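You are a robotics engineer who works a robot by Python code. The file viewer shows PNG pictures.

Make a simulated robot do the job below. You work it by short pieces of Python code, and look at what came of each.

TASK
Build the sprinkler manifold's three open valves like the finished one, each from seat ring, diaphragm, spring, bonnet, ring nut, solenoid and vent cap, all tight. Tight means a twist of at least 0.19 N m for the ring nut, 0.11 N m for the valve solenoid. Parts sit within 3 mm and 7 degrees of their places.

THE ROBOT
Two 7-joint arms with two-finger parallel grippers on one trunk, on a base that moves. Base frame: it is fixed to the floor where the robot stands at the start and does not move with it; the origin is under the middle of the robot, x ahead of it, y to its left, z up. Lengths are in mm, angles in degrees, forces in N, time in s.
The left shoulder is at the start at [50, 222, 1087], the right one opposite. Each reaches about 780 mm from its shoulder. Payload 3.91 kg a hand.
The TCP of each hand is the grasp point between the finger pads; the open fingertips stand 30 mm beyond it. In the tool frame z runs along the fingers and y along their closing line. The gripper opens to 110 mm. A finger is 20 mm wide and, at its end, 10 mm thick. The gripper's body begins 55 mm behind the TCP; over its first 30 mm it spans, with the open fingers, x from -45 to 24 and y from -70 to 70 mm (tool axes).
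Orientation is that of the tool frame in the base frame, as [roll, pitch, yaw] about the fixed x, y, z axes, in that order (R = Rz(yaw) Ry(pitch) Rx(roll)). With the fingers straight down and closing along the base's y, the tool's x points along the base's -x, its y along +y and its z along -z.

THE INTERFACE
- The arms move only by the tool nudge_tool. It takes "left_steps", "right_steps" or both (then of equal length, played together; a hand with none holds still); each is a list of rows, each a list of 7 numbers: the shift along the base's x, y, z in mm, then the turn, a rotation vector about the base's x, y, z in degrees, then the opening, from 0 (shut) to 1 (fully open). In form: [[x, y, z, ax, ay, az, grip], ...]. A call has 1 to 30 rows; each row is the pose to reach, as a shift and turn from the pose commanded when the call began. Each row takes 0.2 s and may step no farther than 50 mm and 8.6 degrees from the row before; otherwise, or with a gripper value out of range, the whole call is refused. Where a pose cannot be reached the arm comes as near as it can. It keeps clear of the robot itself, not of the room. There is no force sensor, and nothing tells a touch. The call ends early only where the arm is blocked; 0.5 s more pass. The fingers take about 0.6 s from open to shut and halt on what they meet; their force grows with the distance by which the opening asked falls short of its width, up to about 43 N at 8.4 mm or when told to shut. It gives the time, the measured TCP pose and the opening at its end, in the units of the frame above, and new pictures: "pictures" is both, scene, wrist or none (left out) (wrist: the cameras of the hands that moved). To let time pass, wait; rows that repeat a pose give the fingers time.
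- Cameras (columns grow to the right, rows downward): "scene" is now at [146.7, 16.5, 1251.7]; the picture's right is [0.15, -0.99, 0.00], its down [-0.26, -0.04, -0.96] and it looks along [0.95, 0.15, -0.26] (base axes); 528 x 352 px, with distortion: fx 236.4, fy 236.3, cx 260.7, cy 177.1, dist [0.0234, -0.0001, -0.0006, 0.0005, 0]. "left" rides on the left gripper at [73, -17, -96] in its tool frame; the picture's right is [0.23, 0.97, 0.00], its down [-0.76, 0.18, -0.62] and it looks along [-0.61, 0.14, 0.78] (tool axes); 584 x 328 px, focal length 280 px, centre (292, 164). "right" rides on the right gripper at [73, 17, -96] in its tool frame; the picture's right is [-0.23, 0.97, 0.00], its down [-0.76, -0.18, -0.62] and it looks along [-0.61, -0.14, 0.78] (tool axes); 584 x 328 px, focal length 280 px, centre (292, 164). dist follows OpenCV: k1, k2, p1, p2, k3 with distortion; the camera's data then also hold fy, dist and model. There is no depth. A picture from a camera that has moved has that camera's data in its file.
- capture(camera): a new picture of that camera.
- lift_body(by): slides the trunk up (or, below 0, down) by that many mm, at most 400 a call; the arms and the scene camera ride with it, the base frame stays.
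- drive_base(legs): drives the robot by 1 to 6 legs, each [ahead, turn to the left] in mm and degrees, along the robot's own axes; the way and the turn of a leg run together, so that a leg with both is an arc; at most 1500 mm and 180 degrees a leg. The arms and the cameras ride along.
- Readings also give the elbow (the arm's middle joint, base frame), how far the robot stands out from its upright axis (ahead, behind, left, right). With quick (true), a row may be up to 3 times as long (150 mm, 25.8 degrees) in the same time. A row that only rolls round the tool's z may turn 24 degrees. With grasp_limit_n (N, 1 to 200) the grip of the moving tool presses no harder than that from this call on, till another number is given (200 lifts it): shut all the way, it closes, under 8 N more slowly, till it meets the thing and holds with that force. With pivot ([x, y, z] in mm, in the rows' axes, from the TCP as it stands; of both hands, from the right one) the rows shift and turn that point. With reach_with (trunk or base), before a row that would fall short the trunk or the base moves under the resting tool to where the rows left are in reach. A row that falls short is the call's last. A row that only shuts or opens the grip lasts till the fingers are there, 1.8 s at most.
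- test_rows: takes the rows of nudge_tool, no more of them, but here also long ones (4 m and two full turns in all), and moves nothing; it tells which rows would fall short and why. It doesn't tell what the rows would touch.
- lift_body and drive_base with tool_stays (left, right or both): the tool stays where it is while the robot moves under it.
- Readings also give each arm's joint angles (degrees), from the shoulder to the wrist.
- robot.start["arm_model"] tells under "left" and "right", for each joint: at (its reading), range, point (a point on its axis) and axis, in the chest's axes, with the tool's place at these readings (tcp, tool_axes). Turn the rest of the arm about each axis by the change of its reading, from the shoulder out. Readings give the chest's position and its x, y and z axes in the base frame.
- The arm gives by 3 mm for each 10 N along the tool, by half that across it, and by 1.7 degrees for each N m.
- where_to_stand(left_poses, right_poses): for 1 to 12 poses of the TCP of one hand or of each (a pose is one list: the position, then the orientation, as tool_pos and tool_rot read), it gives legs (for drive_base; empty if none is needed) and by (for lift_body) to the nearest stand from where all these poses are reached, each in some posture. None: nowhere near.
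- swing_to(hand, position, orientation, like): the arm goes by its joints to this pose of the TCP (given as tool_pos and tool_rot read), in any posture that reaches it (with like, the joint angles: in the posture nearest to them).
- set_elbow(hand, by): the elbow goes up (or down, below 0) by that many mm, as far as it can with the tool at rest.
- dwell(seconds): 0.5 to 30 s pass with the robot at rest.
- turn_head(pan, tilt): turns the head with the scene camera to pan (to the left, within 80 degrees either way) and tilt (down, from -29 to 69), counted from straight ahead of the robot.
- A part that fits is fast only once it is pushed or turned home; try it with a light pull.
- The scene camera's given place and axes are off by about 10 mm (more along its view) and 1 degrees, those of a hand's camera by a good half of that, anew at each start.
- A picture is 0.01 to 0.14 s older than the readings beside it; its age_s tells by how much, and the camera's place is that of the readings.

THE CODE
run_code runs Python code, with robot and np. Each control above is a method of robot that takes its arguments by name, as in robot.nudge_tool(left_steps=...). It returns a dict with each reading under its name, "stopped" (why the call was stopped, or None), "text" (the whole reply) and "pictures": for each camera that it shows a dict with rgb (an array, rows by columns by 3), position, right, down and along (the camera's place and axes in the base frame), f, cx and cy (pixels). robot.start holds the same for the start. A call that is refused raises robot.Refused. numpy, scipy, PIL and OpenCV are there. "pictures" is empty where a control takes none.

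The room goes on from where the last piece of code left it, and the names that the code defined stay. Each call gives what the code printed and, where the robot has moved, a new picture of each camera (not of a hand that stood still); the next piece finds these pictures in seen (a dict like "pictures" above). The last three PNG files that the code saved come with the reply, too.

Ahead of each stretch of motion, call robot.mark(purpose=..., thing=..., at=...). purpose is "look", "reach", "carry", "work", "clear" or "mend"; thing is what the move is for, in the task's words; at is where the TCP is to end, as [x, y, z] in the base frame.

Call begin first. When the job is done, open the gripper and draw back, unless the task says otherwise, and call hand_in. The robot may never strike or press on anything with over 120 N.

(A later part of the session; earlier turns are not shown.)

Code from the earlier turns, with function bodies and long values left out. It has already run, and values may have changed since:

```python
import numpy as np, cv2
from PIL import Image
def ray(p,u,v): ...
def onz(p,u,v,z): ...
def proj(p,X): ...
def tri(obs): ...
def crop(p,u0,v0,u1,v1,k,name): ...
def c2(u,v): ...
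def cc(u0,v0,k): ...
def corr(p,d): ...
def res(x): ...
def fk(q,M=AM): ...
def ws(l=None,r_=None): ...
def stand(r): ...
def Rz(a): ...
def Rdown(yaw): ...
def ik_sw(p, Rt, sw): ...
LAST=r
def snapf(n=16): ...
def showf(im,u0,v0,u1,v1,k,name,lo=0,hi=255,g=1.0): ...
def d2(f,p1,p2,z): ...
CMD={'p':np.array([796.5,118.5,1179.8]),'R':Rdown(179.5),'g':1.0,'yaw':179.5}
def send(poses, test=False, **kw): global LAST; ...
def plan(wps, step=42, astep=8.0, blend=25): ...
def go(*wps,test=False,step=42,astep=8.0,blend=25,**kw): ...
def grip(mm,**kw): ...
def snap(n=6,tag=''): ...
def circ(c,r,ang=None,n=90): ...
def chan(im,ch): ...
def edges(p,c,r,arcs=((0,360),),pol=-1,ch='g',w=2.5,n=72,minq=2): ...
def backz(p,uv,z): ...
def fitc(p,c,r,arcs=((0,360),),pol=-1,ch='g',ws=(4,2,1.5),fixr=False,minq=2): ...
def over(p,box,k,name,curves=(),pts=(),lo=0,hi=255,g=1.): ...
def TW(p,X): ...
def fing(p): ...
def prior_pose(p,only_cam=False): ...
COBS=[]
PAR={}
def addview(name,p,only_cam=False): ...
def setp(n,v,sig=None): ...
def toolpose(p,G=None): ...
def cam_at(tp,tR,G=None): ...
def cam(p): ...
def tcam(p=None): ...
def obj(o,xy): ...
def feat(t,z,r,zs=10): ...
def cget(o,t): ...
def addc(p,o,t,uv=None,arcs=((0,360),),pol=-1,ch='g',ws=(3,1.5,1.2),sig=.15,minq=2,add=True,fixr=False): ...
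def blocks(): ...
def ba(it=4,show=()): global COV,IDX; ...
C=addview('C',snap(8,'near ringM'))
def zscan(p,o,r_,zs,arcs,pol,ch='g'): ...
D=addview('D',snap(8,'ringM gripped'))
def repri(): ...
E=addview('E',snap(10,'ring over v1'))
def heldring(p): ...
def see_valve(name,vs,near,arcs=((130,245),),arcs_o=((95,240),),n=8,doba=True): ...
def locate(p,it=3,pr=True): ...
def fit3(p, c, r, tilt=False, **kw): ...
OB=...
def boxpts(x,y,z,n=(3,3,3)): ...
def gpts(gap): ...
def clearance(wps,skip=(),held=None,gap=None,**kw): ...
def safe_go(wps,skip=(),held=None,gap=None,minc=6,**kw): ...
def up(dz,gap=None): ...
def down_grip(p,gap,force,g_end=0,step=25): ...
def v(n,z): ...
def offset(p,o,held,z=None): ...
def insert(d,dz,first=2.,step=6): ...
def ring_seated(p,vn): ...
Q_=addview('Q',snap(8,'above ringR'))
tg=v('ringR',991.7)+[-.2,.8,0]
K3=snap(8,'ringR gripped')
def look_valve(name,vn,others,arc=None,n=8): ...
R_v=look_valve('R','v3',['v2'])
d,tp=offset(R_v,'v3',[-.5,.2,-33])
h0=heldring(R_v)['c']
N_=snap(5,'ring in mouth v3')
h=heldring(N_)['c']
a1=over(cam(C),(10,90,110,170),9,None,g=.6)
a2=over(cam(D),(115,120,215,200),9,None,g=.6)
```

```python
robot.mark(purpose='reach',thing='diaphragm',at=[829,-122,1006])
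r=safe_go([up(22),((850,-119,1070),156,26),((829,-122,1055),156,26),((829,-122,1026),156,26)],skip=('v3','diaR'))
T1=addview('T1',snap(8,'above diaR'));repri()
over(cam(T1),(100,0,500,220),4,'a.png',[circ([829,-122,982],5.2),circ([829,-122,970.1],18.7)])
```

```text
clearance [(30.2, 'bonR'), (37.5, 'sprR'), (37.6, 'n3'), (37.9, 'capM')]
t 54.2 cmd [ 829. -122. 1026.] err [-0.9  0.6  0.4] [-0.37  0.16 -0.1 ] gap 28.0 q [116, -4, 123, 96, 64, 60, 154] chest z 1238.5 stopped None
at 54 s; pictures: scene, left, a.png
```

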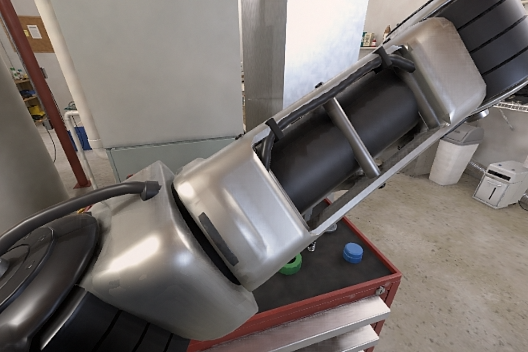

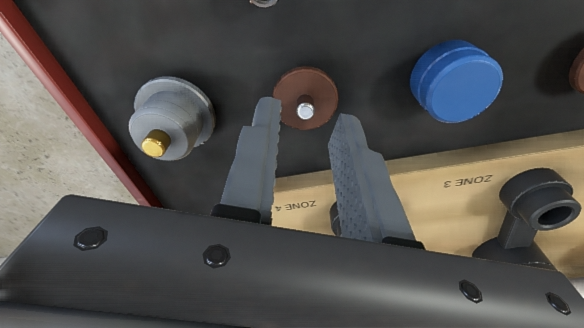

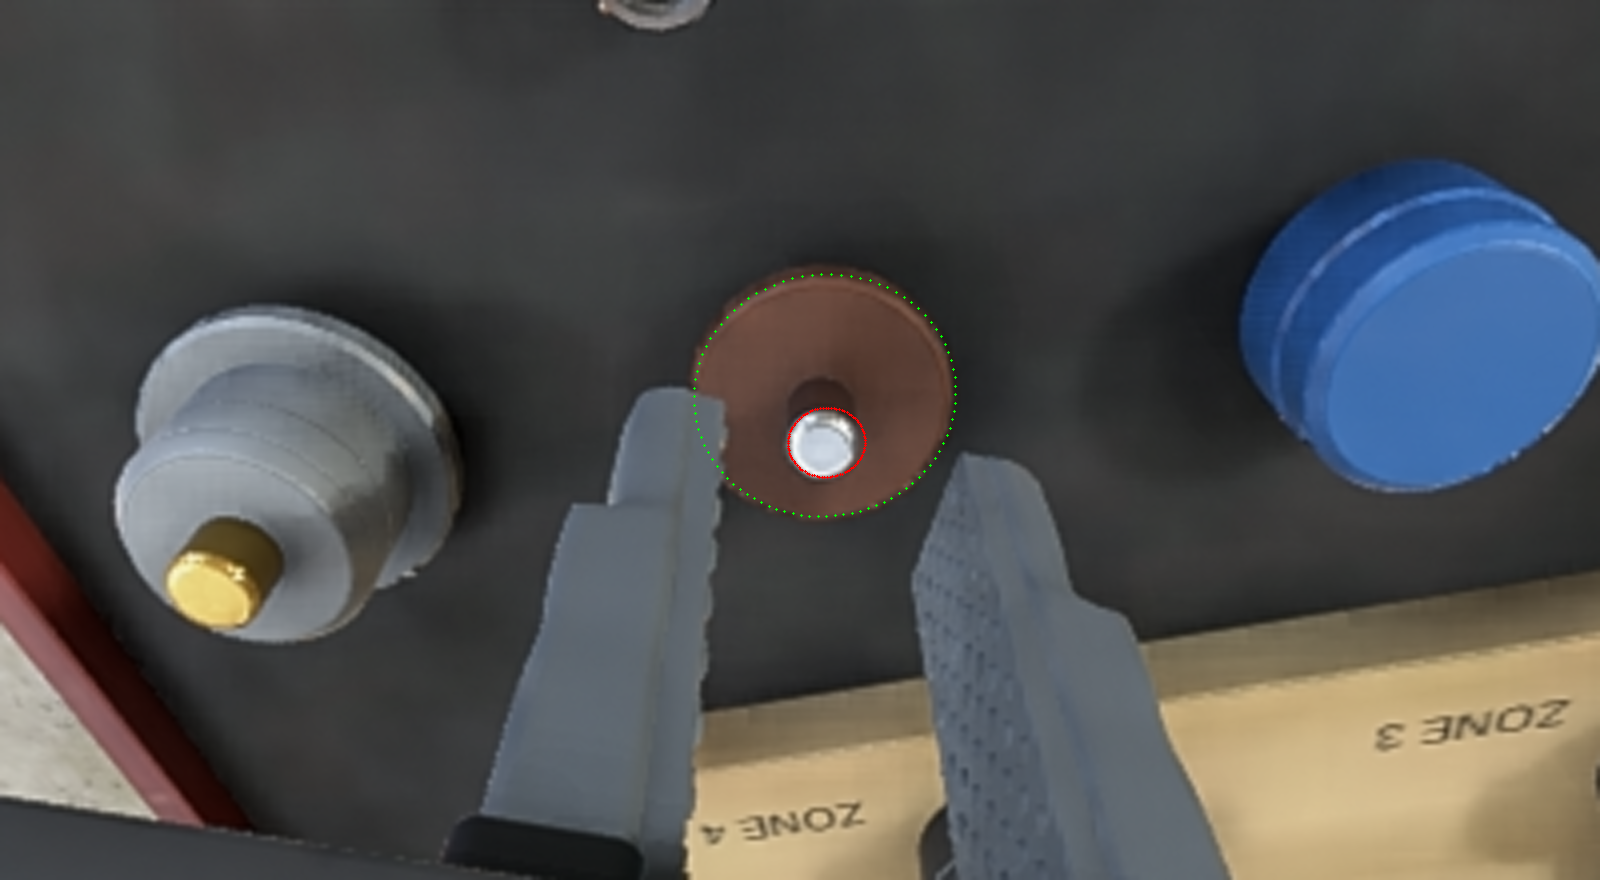

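```python
def pick_dia(p,o):
    a0=CMD['yaw']-180
    obj(o,OB[o][:2]);addc(p,o,'pin',ws=(3,1.5,1.2),sig=.3);addc(p,o,'disc',ch='red',arcs=((-45+a0,95+a0),),sig=.25,ws=(3,1.5,1.2),fixr=True)
    ba(it=2,show=(o,'pin','disc'))
    d,tp=offset(p,o,[0,.2,-25]);e=tp-p['cp']
    tg=v(o,1006.0)-np.r_[.5*e[:2],0]
    down_grip(tg,20,12)
    k=snap(8,o+' gripped');return k
def helddia(k,z=-24.2):
    q=tcam(k);f=fitc(q,[0,.2,z],5.0,ws=(2.5,1.5,1.2),arcs=((-60,60),(120,240)))
    g1=fitc(q,[f['c'][0],.2,z-11.8],18.7,ch='red',arcs=((-12,25),),ws=(3,1.5),fixr=True)
    g2=fitc(q,[f['c'][0],.2,z-15.0],18.7,ch='red',arcs=((130,245),),ws=(3,1.5),fixr=True)
    print('pin',f['c'],f['r'],'disc far',g1['c'],g1['n'],'disc near',g2['c'],g2['n'])
    return f,g1,g2
K4=pick_dia(T1,'diaR')
f,g1,g2=helddia(K4)
over(tcam(K4),(250,60,370,175),9,'a.png',[circ(f['c'],f['r']),circ(f['c']-[0,0,11.8],18.7),circ(f['c']-[0,0,15],18.7)],g=.7)
```

```text
T1 diaR pin [ 829.18 -122.59  981.93] r 4.68 rms 0.27 n 68 d [ 1.18 -0.59]
T1 diaR disc [ 829.47 -122.66  970.14] r 18.66 rms 0.11 n 26 d [ 1.47 -0.66]
mount -5.71(0.18) 0.26(0.31) 6.16(0.70) 0.03(0.09) -0.34(0.06) -0.33(0.05) cam in tool [ 68.05 -22.13 -91.55] bad [(('T1', 'diaR', 'pin'), 34)]
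pin.z 981.88(0.86); pin.r 5.12(0.10); disc.z 970.08(0.89); disc.r 18.72(0.17); diaR.x 829.40(0.76); diaR.y -122.66(0.57)
tool [ 828.38 -122.48 1026.89] minus cmd [-0.62 -0.48  0.89] held at [ 828.35 -122.43 1001.89] to go [ 1.05 -0.23] tilt [-0.3   0.24 -0.1 ]
t 56.3 cmd [ 829.71 -122.42 1006.  ] err [-1.21 -0.08  0.4 ] [-0.19  0.3   0.1 ] gap 8.8 q [113, -3, 124, 96, 66, 58, 153] chest z 1238.5 stopped None
pin [  0.25  -0.17 -24.2 ] 4.578267203846965 disc far [  0.17  -0.53 -36.  ] 4 disc near [ -0.27  -0.13 -39.2 ] 21
at 56 s; pictures: scene, left, a.png
```

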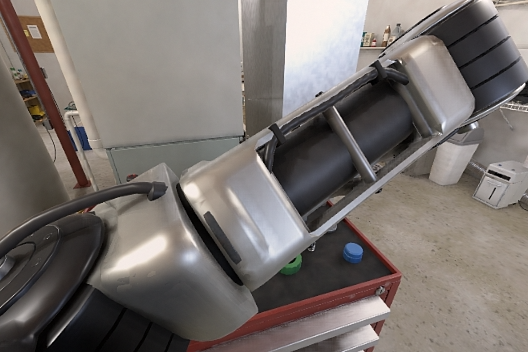

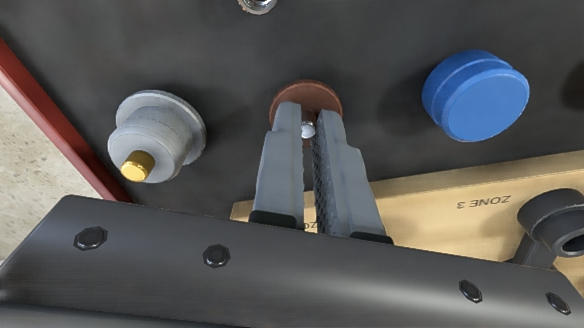

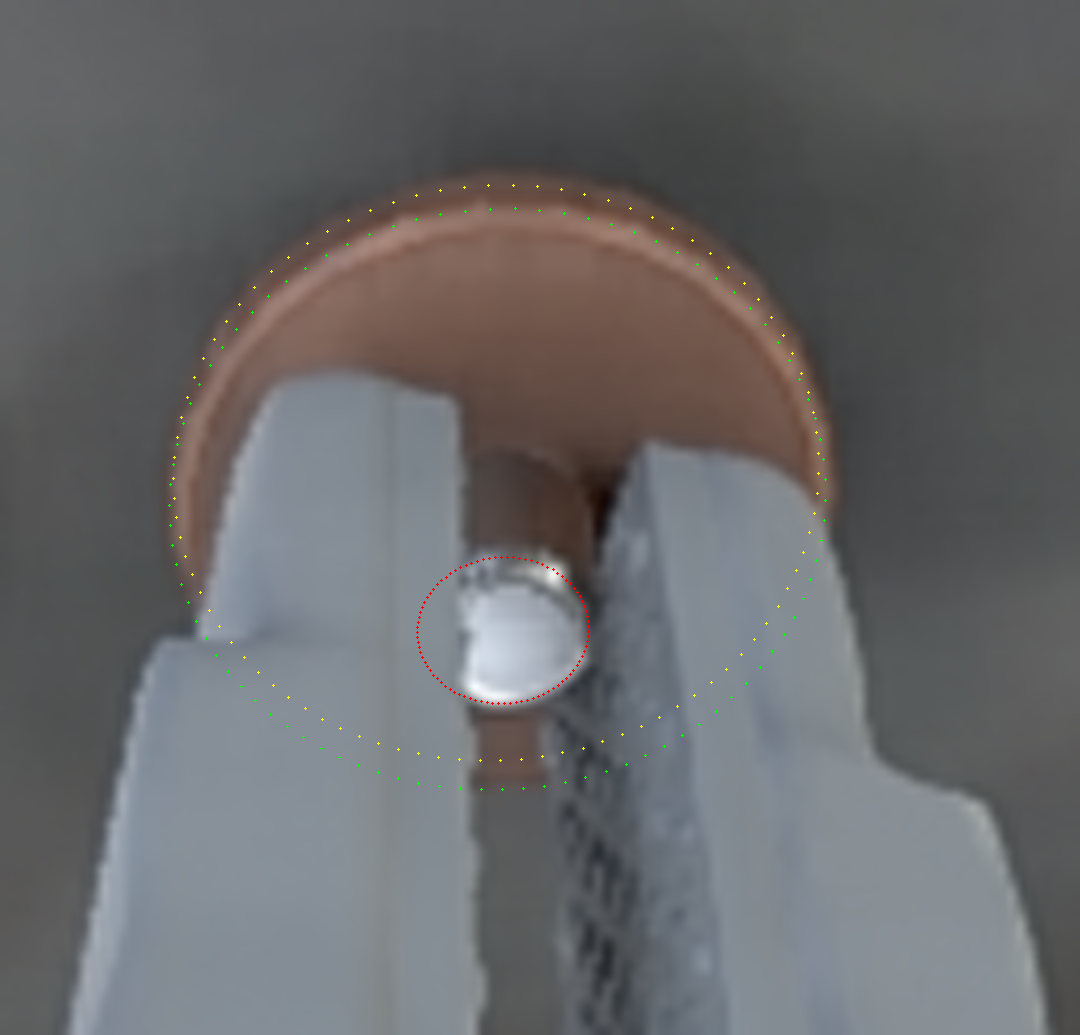

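```python
COBS[:]=[(a,b,c,d,.6 if (a,c)==('T1','pin') else e) for a,b,c,d,e in COBS]
def carry_dia(o,vn,yaw,others,name,via=None):
    del OB[o]
    robot.mark(purpose='carry',thing='diaphragm',at=v(vn,1055).tolist())
    p0=CMD['p'];t=v(vn,1094);m=p0+(t-p0)*.35;m[2]=1090
    safe_go([up(55),(m,CMD['yaw']+(yaw-CMD['yaw'])*.4,0),(t,yaw,0),(v(vn,1068),yaw,0)],skip=(vn,),held=(19,49),gap=9)
    p=look_valve(name,vn,others,arc=(85,255));ba(it=2,show=(vn,))
    f,g1,g2=helddia(p)
    d,tp=offset(p,vn,[f['c'][0]+.3,.2,-38])
    over(cam(p),(240,40,380,170),8,'b.png',[circ(*cget(vn,'Vi')),circ(*cget(vn,'Vo'))],g=.6)
    return p,d,tp,f
U1,d,tp,f0=carry_dia('diaR','v3',156,['v2'],'U1')
```

```text
clearance [(32.7, 'n3'), (32.9, 'bonR'), (36.7, 'sprR'), (42.1, 'capM')]
t 58.2 cmd [ 995.27  -98.33 1068.  ] err [ 1.63 -0.27 -1.2 ] [-0.1   0.26  0.1 ] gap 8.8 q [108, 26, 114, 50, 57, 78, 162] chest z 1238.9 stopped None
U1 v2 Vo [ 991.18   20.55 1022.93] r 23.93 rms 0.07 n 45 d [-0.47  0.7 ]
U1 v3 Vo [ 995.32  -98.4  1022.93] r 23.93 rms 0.11 n 33 d [ 0.05 -0.07]
 located [ 996.87  -99.5  1066.48] minus cmd [ 1.61 -1.17 -1.52] rot [-0.02  0.21 -0.04] view corr [ 0.5  -0.49 -0.25]
mount -5.68(0.17) 0.23(0.31) 6.21(0.70) 0.02(0.09) -0.35(0.06) -0.32(0.05) cam in tool [ 68.06 -22.11 -91.5 ] bad []
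v3.x 995.16(0.46); v3.y -98.21(0.29)
pin [ -0.07  -0.17 -24.2 ] 4.686590989737104 disc far [ -0.24  -1.57 -36.  ] 4 disc near [ -0.34   0.08 -39.2 ] 23
tool [ 996.78  -99.39 1066.56] minus cmd [ 1.51 -1.06 -1.44] held at [ 996.93  -99.32 1028.56] to go [-1.76  1.1 ] tilt [-0.02  0.21 -0.03]
at 58 s; pictures: scene, left, b.png
```

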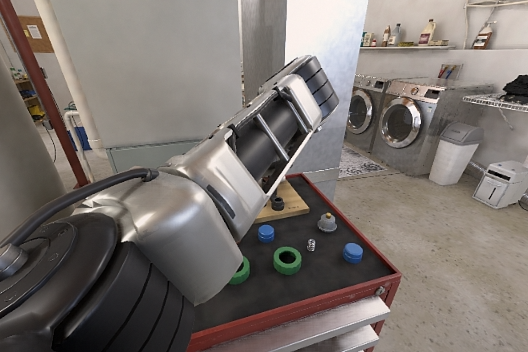

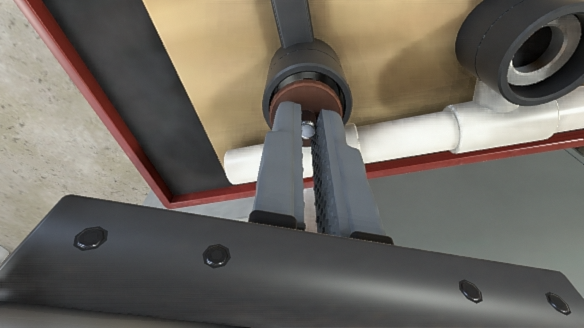

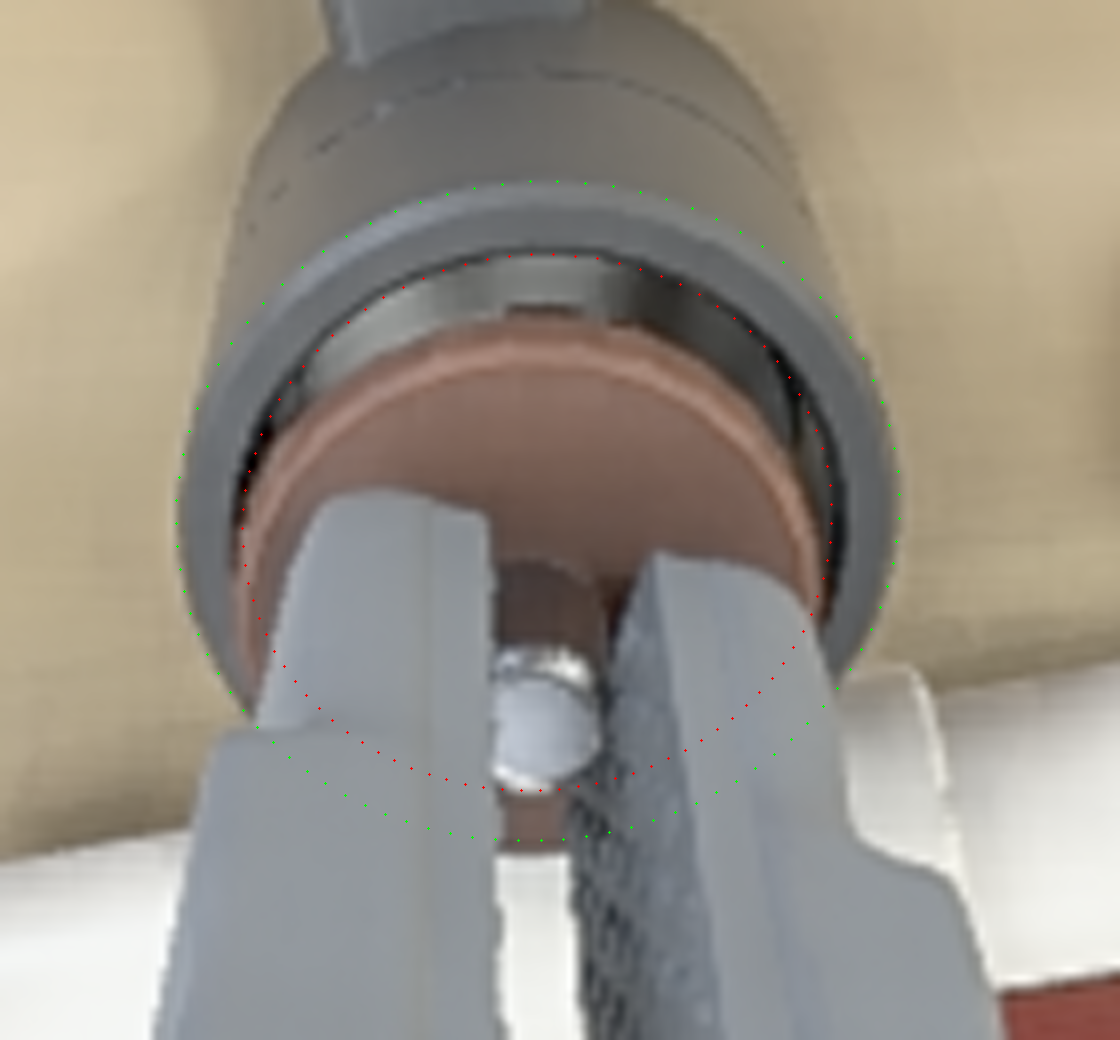

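```python
def set_dia(vn,d,tp,f0,name):
    insert(d*.85,1054.5-tp[2],first=.8,step=4)
    k=snap(5,'dia in '+vn);f,g1,g2=helddia(k);over(k,(240,40,380,170),6,'a.png',g=.6)
    if np.linalg.norm(f['c']-f0['c'])<.6:
        robot.mark(purpose='clear',thing='diaphragm',at=CMD['p'].tolist())
        grip(26,pictures='wrist');p=addview(name,snap(6,'released dia '+vn));repri();a0=CMD['yaw']-180
        addc(p,vn,'Vo',pol=0,ch='log',ws=(2.5,1.3),sig=.2,arcs=((105+a0,235+a0),(-15+a0,35+a0)),fixr=True);locate(p)
        q=cam(p);over(q,(240,40,380,170),6,'b.png',[circ(*cget(vn,'Vo')),circ(v(vn,1026.5),5),circ(v(vn,1014.6),18.7)],g=.6)
        print('disc far edge z',zscan(p,vn,18.7,np.arange(1005,1024,.1),((-20+a0,45+a0),),-1,'red'),'pin',fitc(q,v(vn,1026.5),4.8,ws=(3,1.5))['c']-v(vn,0))
        return p
U2=set_dia('v3',d,tp,f0,'U2')
```

```text
t 59.2 cmd [ 993.77  -97.39 1055.94] err [ 0.63 -0.01 -0.64] [-0.09  0.04 -0.1 ] gap 8.8 q [107, 25, 114, 52, 58, 76, 161] chest z 1238.9 stopped None
pin [  0.02  -0.17 -24.2 ] 4.704733760884816 disc far [  0.01   0.27 -36.  ] 4 disc near [  0.51  -1.36 -39.2 ] 15
t 59.8 cmd [ 993.77  -97.39 1055.94] err [ 0.33  0.09 -0.14] [-0.13 -0.05 -0.  ] gap 25.6 q [107, 25, 114, 52, 58, 76, 161] chest z 1238.9 stopped None
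U2 v3 Vo [ 995.03  -97.92 1023.01] r 23.91 rms 0.12 n 33 d [-0.14  0.29]
 located [ 993.92  -98.14 1056.01] minus cmd [ 0.15 -0.75  0.06] rot [-0.14  0.05 -0.09] view corr [ 0.22 -0.25 -0.17]
disc far edge z [(1016.4, 11.0)] pin [   1.27    0.01 1026.5 ]
at 60 s; pictures: scene, left, a.png, b.png
```

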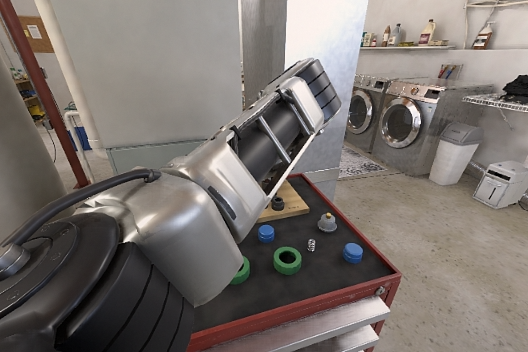

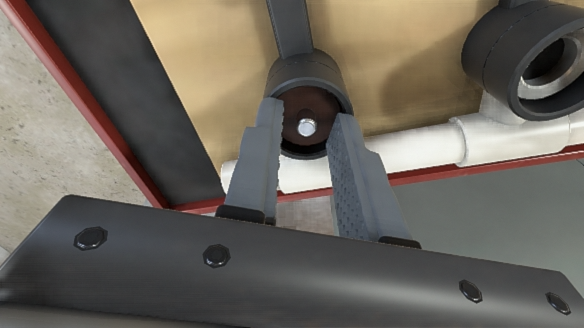

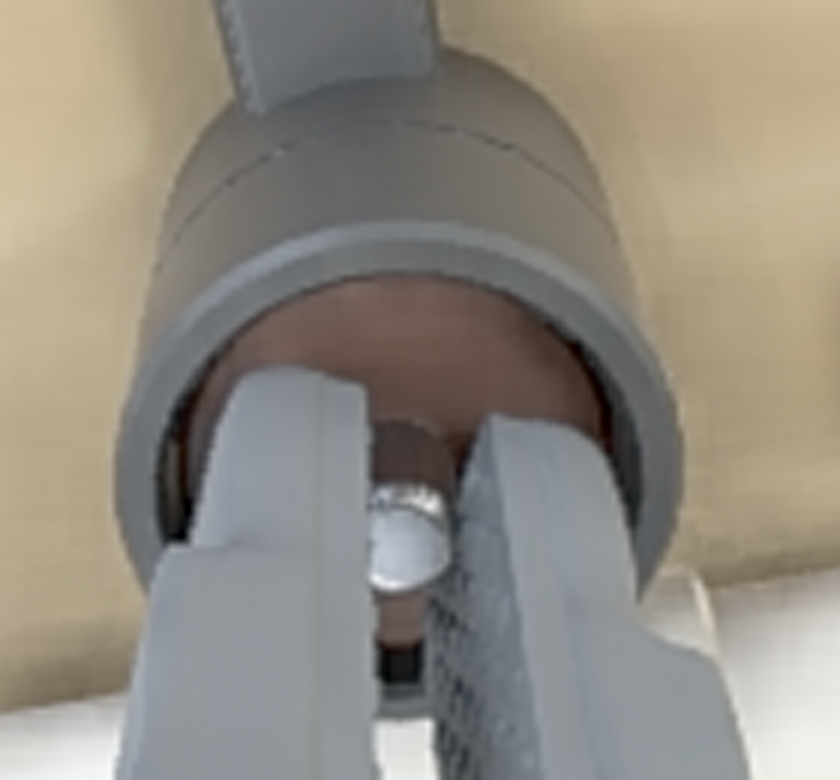

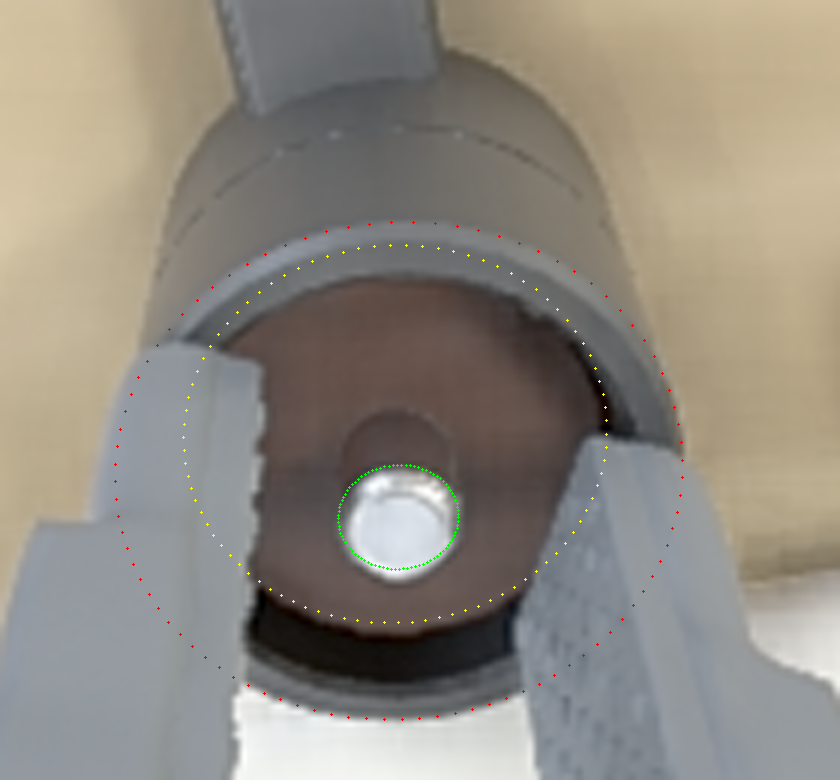

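```python
OB['v3'][3]=1029
OB['diaM'][:2]=[PAR['diaM.x'],PAR['diaM.y']];OB['diaL'][:2]=[PAR['diaL.x'],PAR['diaL.y']]
def reach(o,thing,yaw,gap,zh,zt=1070,lift=24,zend=None,skip=(),frac=.85,**kw):
    t=np.array([*OB[o][:2],zh]);p0=CMD['p'];robot.mark(purpose='reach',thing=thing,at=[*map(float,t[:2]),zend or zh])
    m=p0+(t-p0)*frac;m[2]=zt;t2=t.copy();t2[2]=min(zt-8,zh+32)
    y0=CMD['yaw']
    return safe_go([up(lift),(m,y0+(yaw-y0)*.9,gap),(t2,yaw,gap),(t,yaw,gap)],skip=(o,)+tuple(skip),**kw)
reach('diaM','diaphragm',168,26,1026,zend=1006,skip=('v3',))
T2=addview('T2',snap(8,'above diaM'));repri()
over(cam(T2),(100,0,500,220),3,'c.png',[circ(*cget('diaM','pin')),circ(*cget('diaM','disc'))])
K5=pick_dia(T2,'diaM');f,g1,g2=helddia(K5)
assert 7<LAST['left_finger_gap']<11 and abs(f['c'][0])<2.5
U3,d,tp,f0=carry_dia('diaM','v2',168,['v1','v3'],'U3')
```

```text
clearance [(27.0, 'diaL'), (37.8, 'n2'), (39.2, 'capM'), (43.3, 'n3')]
t 61.9 cmd [ 835.88   39.87 1026.  ] err [2.62 0.63 1.3 ] [ 0.15 -0.24 -0.3 ] gap 25.7 q [124, 9, 116, 116, 67, 51, 134] chest z 1237.9 stopped None
T2 diaM pin [836.16  39.1  981.93] r 4.85 rms 0.21 n 67 d [ 0.28 -0.76]
T2 diaM disc [836.37  39.16 970.13] r 18.69 rms 0.12 n 23 d [ 0.48 -0.71]
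mount -5.70(0.17) 0.31(0.31) 6.13(0.70) 0.05(0.08) -0.35(0.05) -0.33(0.05) cam in tool [ 68.04 -22.12 -91.6 ] bad []
pin.z 981.75(0.84); pin.r 5.13(0.10); disc.z 969.93(0.87); disc.r 18.76(0.17); diaM.x 836.03(0.44); diaM.y 39.66(0.29)
tool [ 837.42   41.23 1026.82] minus cmd [1.54 1.36 0.82] held at [ 837.55   41.5  1001.82] to go [-1.52 -1.84] tilt [ 0.18 -0.19 -0.33]
t 63.6 cmd [ 835.26   38.98 1006.  ] err [1.04 1.62 2.2 ] [ 0.15 -0.24 -0.3 ] gap 9.2 q [122, 10, 118, 116, 70, 48, 133] chest z 1237.9 stopped None
pin [ -1.    -0.37 -24.2 ] 4.556098358601744 disc far [ -1.08   0.32 -36.  ] 5 disc near [ -1.5   -0.02 -39.2 ] 21
clearance [(29.9, 'n2'), (31.0, 'diaL'), (39.9, 'nutM'), (41.4, 'capM')]
t 65.5 cmd [ 991.43   19.9  1068.  ] err [-1.23  0.1   2.4 ] [ 0.2  -0.04 -0.2 ] gap 9.2 q [116, 27, 108, 72, 56, 70, 154] chest z 1238.3 stopped None
U3 v1 Vo [ 987.11  137.96 1023.22] r 23.89 rms 0.20 n 66 d [-0.71 -0.08]
U3 v3 Vo [ 994.4   -98.58 1023.22] r 23.89 rms 0.12 n 69 d [-0.66 -0.44]
U3 v2 Vo [ 991.43   19.76 1023.22] r 23.89 rms 0.16 n 31 d [ 0.   -0.14]
 located [ 990.78   20.35 1070.08] minus cmd [-0.65  0.45  2.08] rot [ 0.13 -0.04 -0.28] view corr [ 0.74  0.46 -0.24]
mount -5.65(0.16) 0.31(0.31) 6.13(0.70) 0.06(0.08) -0.37(0.05) -0.33(0.05) cam in tool [ 68.05 -22.07 -91.6 ] bad []
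v2.x 991.37(0.43); v2.y 19.84(0.18)
pin [ -0.84  -0.53 -24.2 ] 4.8307051792439255 disc far [ -0.19  -2.73 -36.  ] 1 disc near [ -1.62   0.15 -39.2 ] 23
tool [ 990.73   20.29 1070.11] minus cmd [-0.71  0.39  2.11] held at [ 990.27   20.7  1032.11] to go [ 1.1  -0.85] tilt [ 0.15 -0.04 -0.27]
at 65 s; pictures: scene, left, c.png, b.png
```

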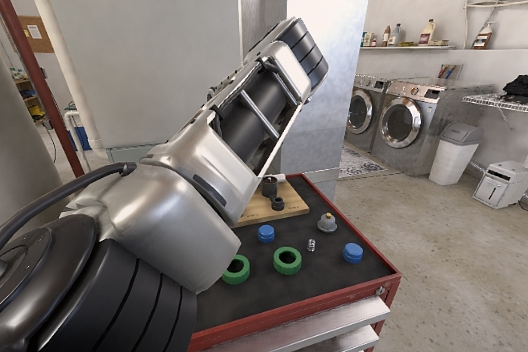

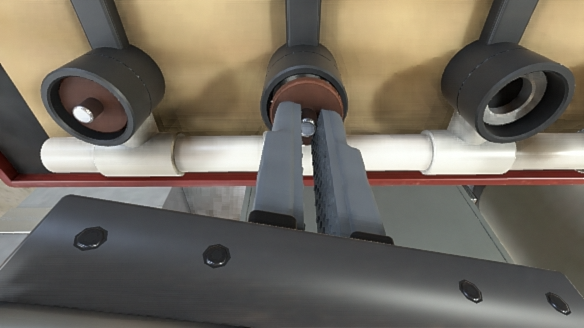

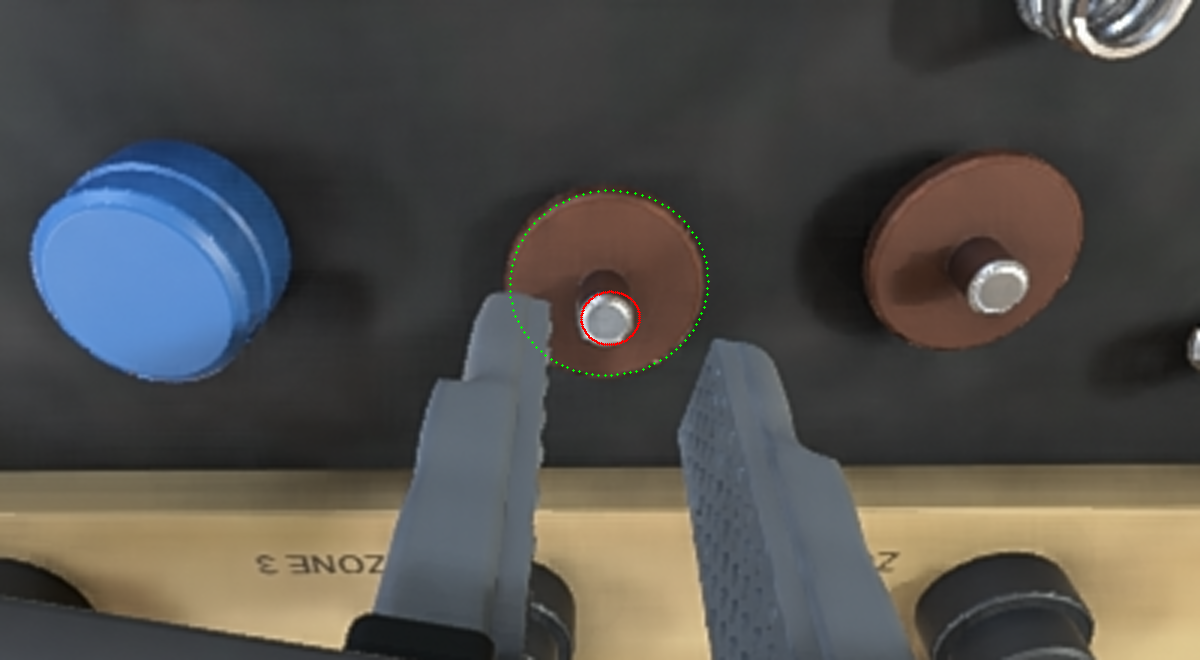

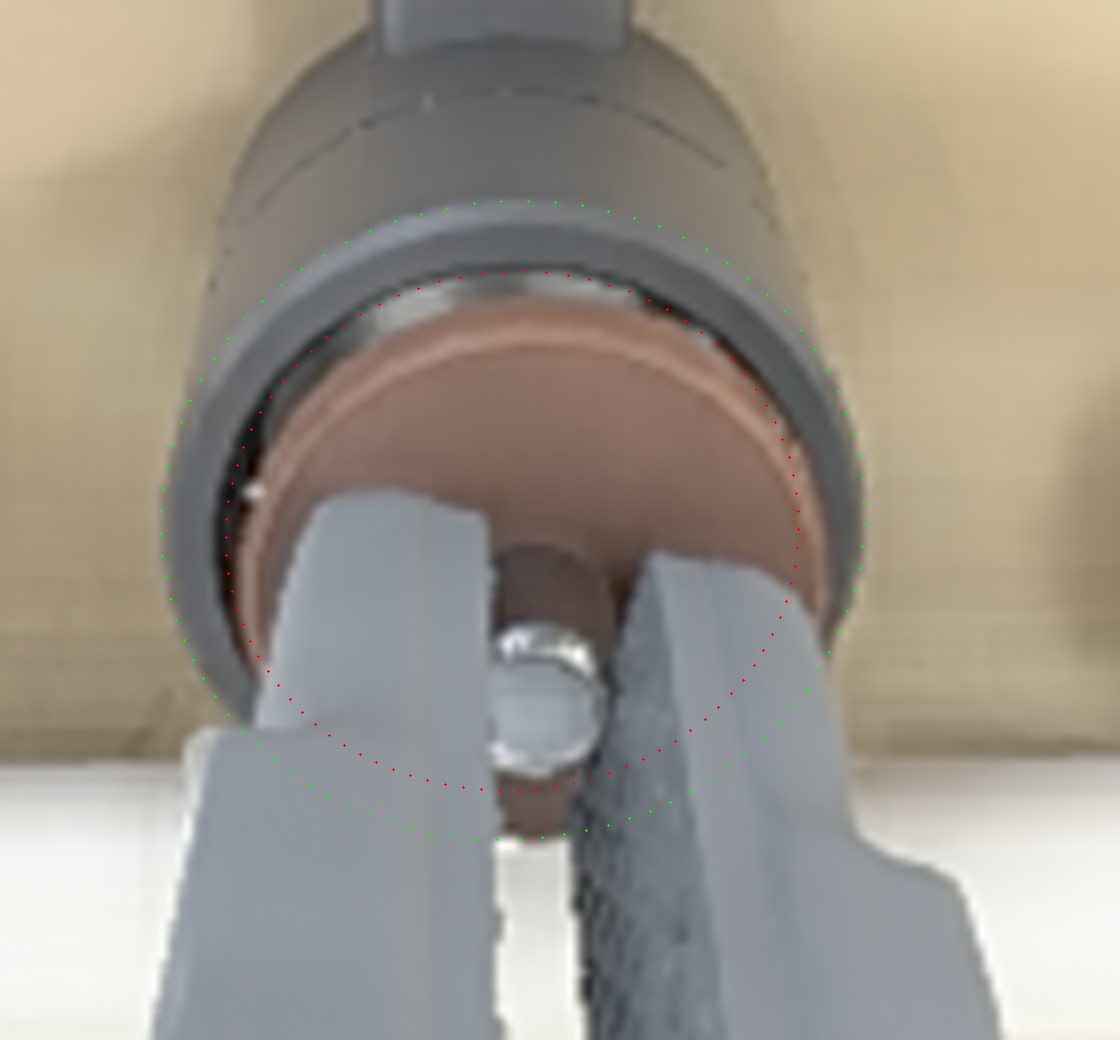

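```python
U4=set_dia('v2',np.array([.9,-.8]),tp-[0,0,.8],f0,'U4')
```

```text
t 67.0 cmd [ 992.2    19.22 1053.19] err [ 0.8  -0.72 -0.39] [ 0.2  -0.04 -0.2 ] gap 9.2 q [115, 28, 110, 72, 57, 69, 154] chest z 1238.1 stopped None
pin [ -0.81   0.04 -24.2 ] 4.826280395668248 disc far [ -1.43   3.67 -36.  ] 5 disc near [ -0.39  -0.91 -39.2 ] 15
t 72.2 cmd [ 992.2    19.22 1053.19] err [0.2  0.18 0.01] [-0.02 -0.1  -0.2 ] gap 13.4 q [115, 28, 110, 72, 57, 69, 154] chest z 1238.2 stopped None
U4 v2 Vo [ 991.55   19.45 1023.26] r 23.89 rms 0.12 n 31 d [ 0.19 -0.39]
 located [ 992.31   19.78 1053.42] minus cmd [0.12 0.56 0.23] rot [-0.05 -0.1  -0.24] view corr [-0.24  0.38  0.1 ]
disc far edge z [(1012.0, 1.2), (1017.7, 4.7)] pin [   1.37   -0.42 1026.5 ]
at 75 s; pictures: scene, left, a.png, b.png
```

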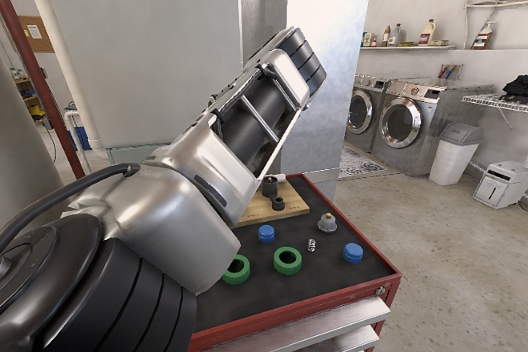

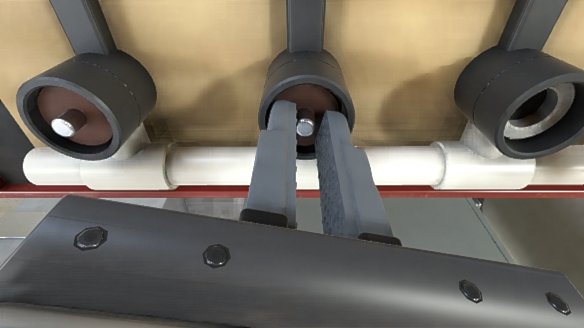

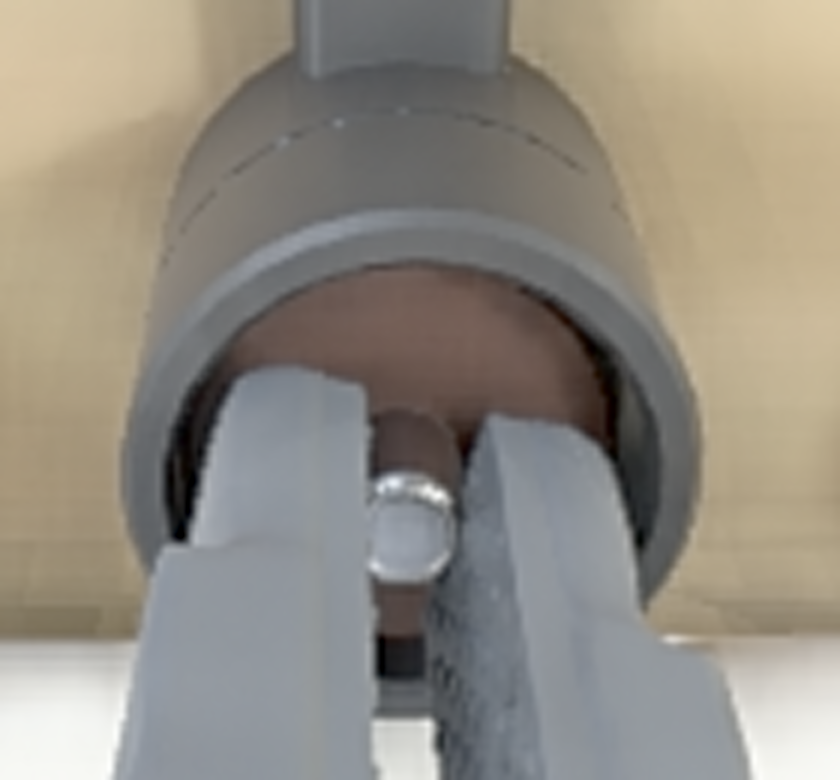

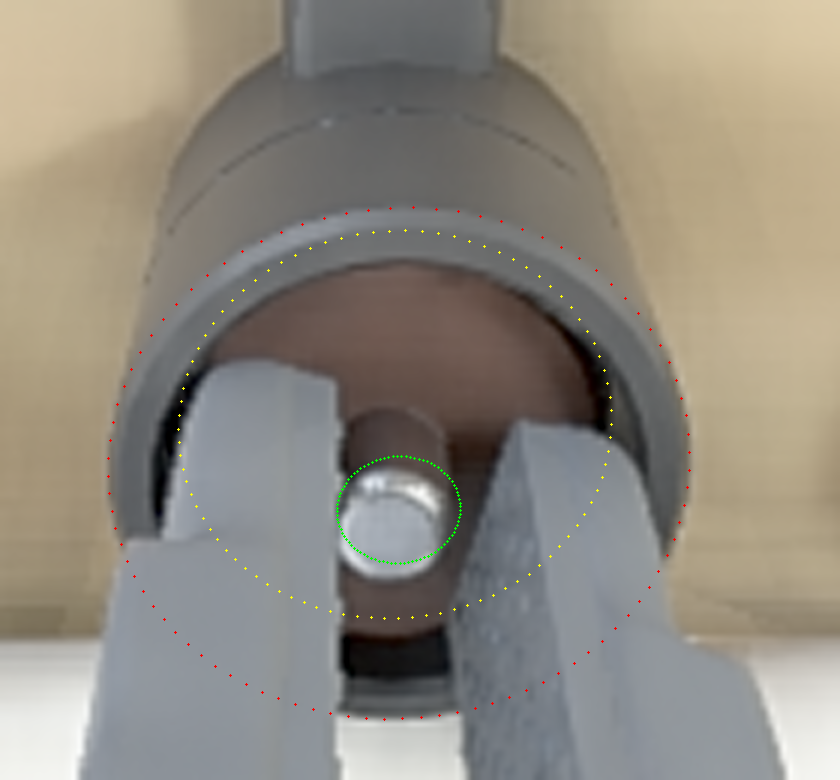

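```python
OB['v2'][3]=1029
CMD['g']=13/110
reach('diaL','diaphragm',180,26,1026,zend=1006,skip=('v2',),frac=.8)
T3=addview('T3',snap(8,'above diaL'));repri()
over(cam(T3),(100,0,500,220),3,'c.png',[circ(*cget('diaL','pin')),circ(*cget('diaL','disc'))])
K6=pick_dia(T3,'diaL');f,g1,g2=helddia(K6)
assert 7<LAST['left_finger_gap']<11 and abs(f['c'][0])<2.5
U5,d,tp,f0=carry_dia('diaL','v1',180,['v2'],'U5')
over(cam(U5),(0,0,170,140),6,'a.png',[circ(*cget('v2','Vo')),circ(v('v2',1027.7),5),circ(v('v2',1015.6),18.7)],g=.6)
```

```text
clearance [(26.9, 'sprM'), (36.2, 'sprL'), (39.2, 'n2'), (44.3, 'n1')]
t 78.6 cmd [ 828.3  107.5 1026. ] err [-0.4  2.9  0.7] [-0.2  0.   0. ] gap 25.9 q [127, 16, 109, 122, 69, 49, 132] chest z 1236.8 stopped None
T3 diaL pin [829.14 107.61 981.79] r 4.88 rms 0.23 n 67 d [0.76 0.24]
T3 diaL disc [829.34 107.67 969.98] r 18.76 rms 0.11 n 24 d [0.97 0.3 ]
mount -5.65(0.16) 0.32(0.31) 6.11(0.70) 0.06(0.08) -0.37(0.05) -0.33(0.05) cam in tool [ 68.05 -22.07 -91.63] bad []
pin.z 981.85(0.83); pin.r 5.10(0.10); disc.z 970.04(0.86); disc.r 18.77(0.16); diaL.x 828.42(0.42); diaL.y 107.38(0.22)
tool [ 827.2   109.62 1026.39] minus cmd [-1.1   2.12  0.39] held at [ 827.17  109.73 1001.39] to go [ 1.25 -2.36] tilt [-0.19  0.07  0.01]
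t 80.5 cmd [ 828.97  106.32 1006.  ] err [ 0.43  2.28 -0.4 ] [-0.2  0.   0. ] gap 8.7 q [126, 18, 112, 121, 71, 46, 131] chest z 1237.0 stopped None
pin [ -0.22  -0.19 -24.2 ] 4.712007449256408 disc far [  0.3   -1.54 -36.  ] 4 disc near [ -1.09   0.23 -39.2 ] 16
clearance [(17.1, 'sprM'), (31.9, 'n1'), (36.9, 'v0'), (40.9, 'sprL')]
t 82.4 cmd [ 987.77  137.97 1068.  ] err [ 0.13  0.23 -2.8 ] [-0.2  0.1  0. ] gap 8.6 q [122, 36, 101, 80, 57, 68, 149] chest z 1237.5 stopped None
U5 v2 Vo [ 992.03   20.06 1023.29] r 23.89 rms 0.28 n 33 d [0.64 0.24]
U5 v1 Vo [ 988.59  138.37 1023.29] r 23.89 rms 0.24 n 19 d [0.82 0.4 ]
 located [ 986.45  137.57 1065.04] minus cmd [-1.32 -0.4  -2.96] rot [-0.24  0.1   0.22] view corr [-1.14 -0.53 -0.39]
mount -5.67(0.16) 0.30(0.30) 6.13(0.70) 0.05(0.08) -0.36(0.05) -0.32(0.05) cam in tool [ 68.05 -22.09 -91.6 ] bad [(('U5', 'v1', 'Vo'), 33)]
v1.x 987.96(0.44); v1.y 138.07(0.25)
pin [ -0.19  -0.38 -24.2 ] 4.830311026728618 disc far [ -0.52   1.38 -36.  ] 4 disc near [ -1.28   0.46 -39.2 ] 23
tool [ 986.62  137.64 1065.12] minus cmd [-1.14 -0.33 -2.88] held at [ 986.66  137.69 1027.12] to go [1.3  0.38] tilt [-0.23  0.11  0.14]
at 82 s; pictures: scene, left, c.png, b.png, a.png
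```

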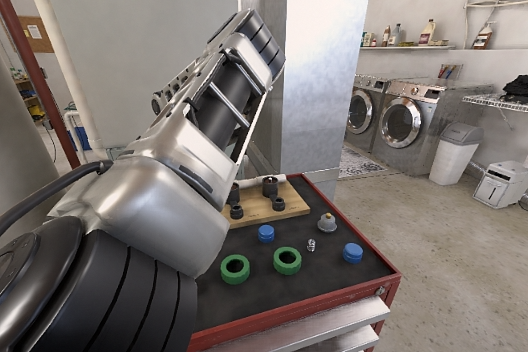

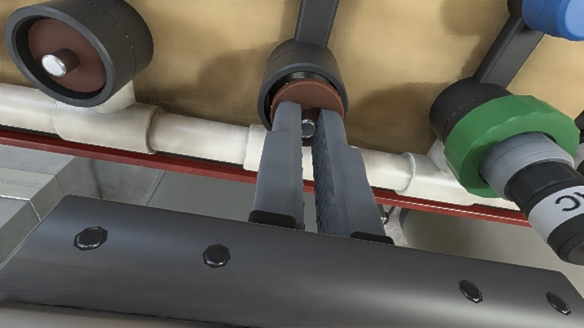

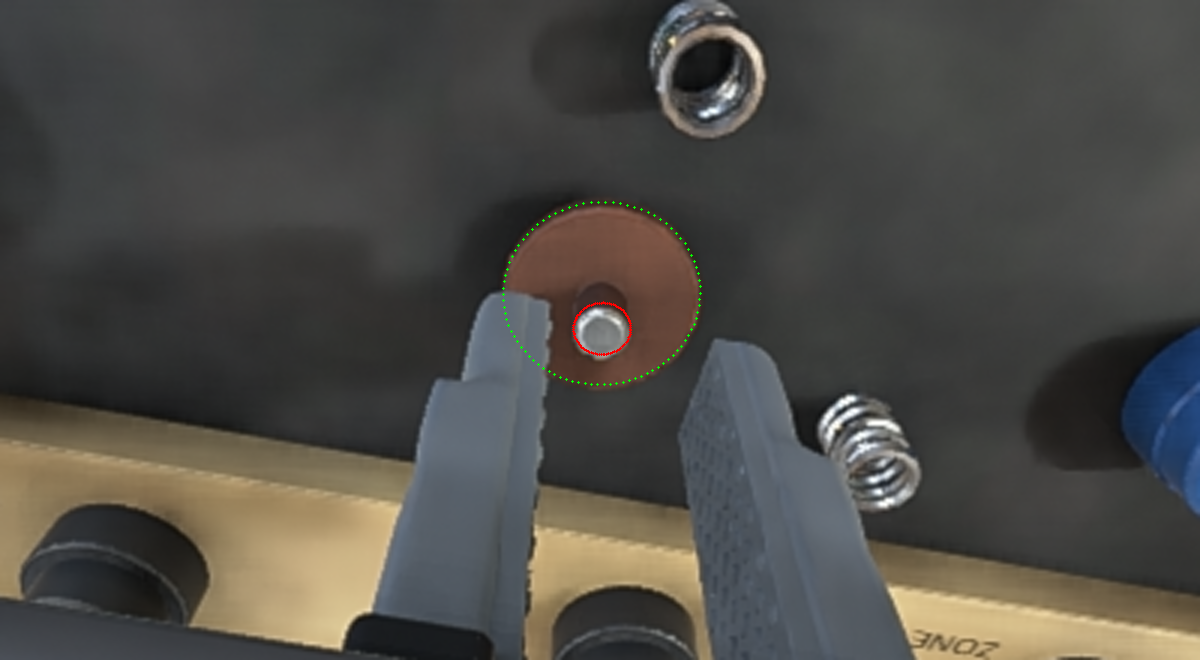

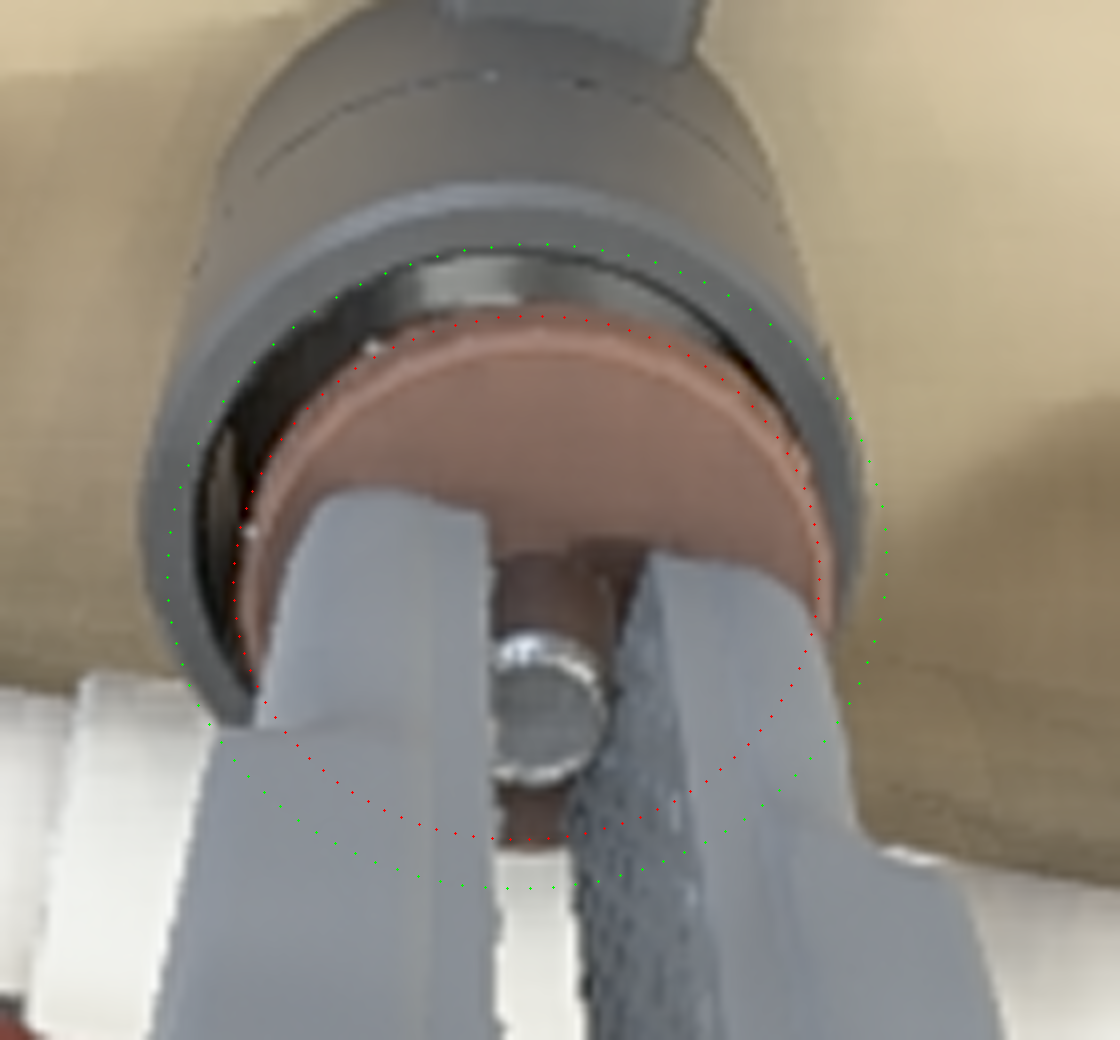

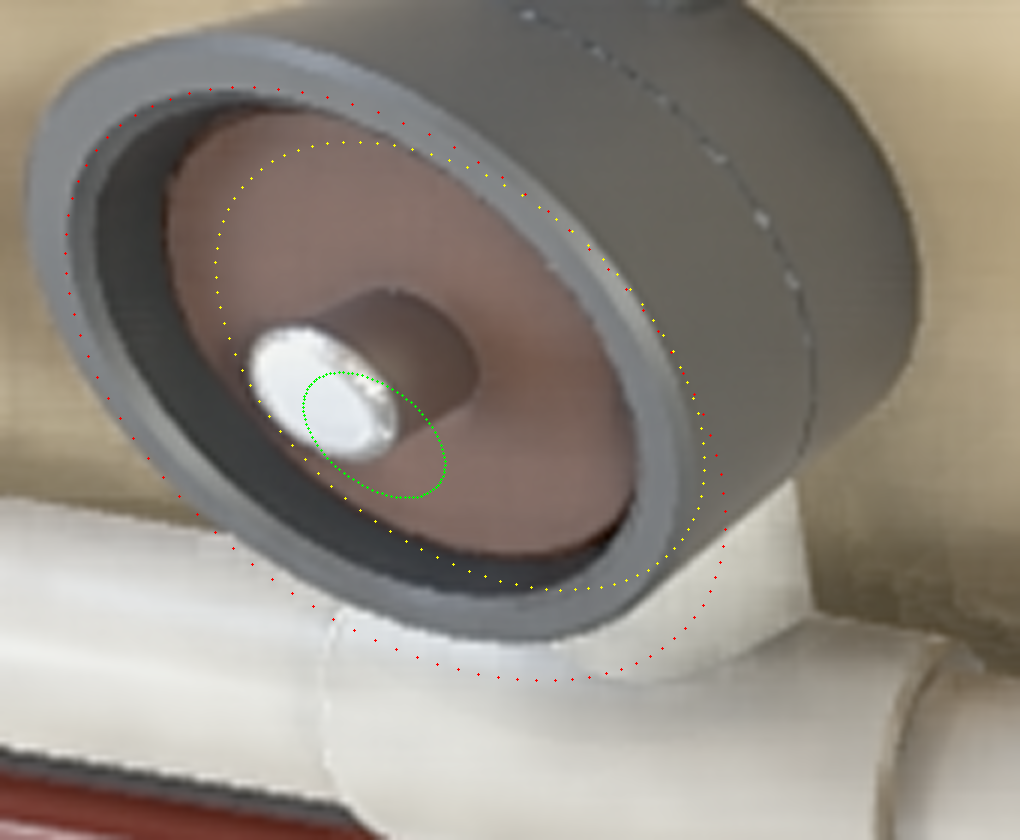

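```python
COBS[:]=[c_ for c_ in COBS if c_[0]!='U5']
for i in range(6): PAR[f'U5.{i}']=0
ba(it=2,show=('v',))
print('cam-derived',prior_pose(U5,True)[0],'reading',U5['tcp'],'cmd',U5['cp'])
print(LAST['text'])
U6=addview('U6',snap(8,'again'));repri();print('again',prior_pose(U6,True)[0],np.abs(U6['f32']-U5['f32']).mean())
q=cam(U6)
for o,uv in (('v2',(55.5,56)),('v1',(302.5,104))):
    c=onz(q,*uv,1023.2);f=fitc(q,c,23.9,pol=0,ch='log',ws=(3,1.5,1.2),arcs=((0,360),) if o=='v2' else ((95,300),));print(o,f['c'],f['r'],f['rms'],f['n'],f['c']-v(o,1023.2))
a1=over(cam(E),(400,0,584,230),4,None,[circ([984.4,256.3,1036],18)]);a2=over(q,(400,0,584,230),4,None,[circ([984.4,256.3,1036],18)])
Image.fromarray(np.hstack([a1,a2])).save('a.png')
```

```text
mount -5.65(0.16) 0.32(0.31) 6.11(0.70) 0.06(0.08) -0.37(0.05) -0.33(0.05) cam in tool [ 68.05 -22.07 -91.63] bad []
v1.x 987.77(0.44); v1.y 137.97(0.26); v2.x 991.38(0.43); v2.y 19.82(0.17); v3.x 994.98(0.44); v3.y -98.18(0.26)
cam-derived [ 987.28  138.   1065.66] reading [ 987.9  138.2 1065.2] cmd [ 987.77  137.97 1068.  ]
clock: 82.4
left_tool_pos: [987.9, 138.2, 1065.2]
left_tool_rot: [-179.8, -0.1, 180.0]
left_finger_gap: 8.6
left_joint angles: [122.1, 36.4, 100.8, 79.5, 56.9, 67.7, 149.0]
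left_elbow: [747.3, 15.6, 1357.6]
right_tool_pos: [302.3, -192.9, 1371.7]
right_tool_rot: [179.8, 0.0, 104.5]
right_finger_gap: 110.1
right_joint angles: [131.4, 21.9, -79.5, 85.6, -49.9, 115.0, -103.2]
right_elbow: [46.7, -184.8, 1426.6]
left joints allow a turn about the tool's z of: [360.0, -30.0]
trunk travel left (down, up): [-479.0, 4.0]
robot x, y, heading: [285.1, 150.9, -75.3]
stands out: [379.0, 293.0, 726.0, 380.0]
chest position: [284.8, 147.8, 1237.5]
chest axes: [[0.2503, -0.9682, 0.0], [0.9682, 0.2503, 0.0001], [-0.0001, -0.0001, 1.0]]
head pan, tilt: [60.1, 28.0]
again [ 987.28  138.   1065.66] 3.3962114
v2 [ 988.93   18.34 1023.2 ] 23.824220258365752 0.13081830836966948 67 [-2.45 -1.48  0.  ]
v1 [ 983.64  135.34 1023.2 ] 23.651901132482337 0.29059131833059354 18 [-4.13 -2.63  0.  ]
at 82 s; pictures: a.png
```

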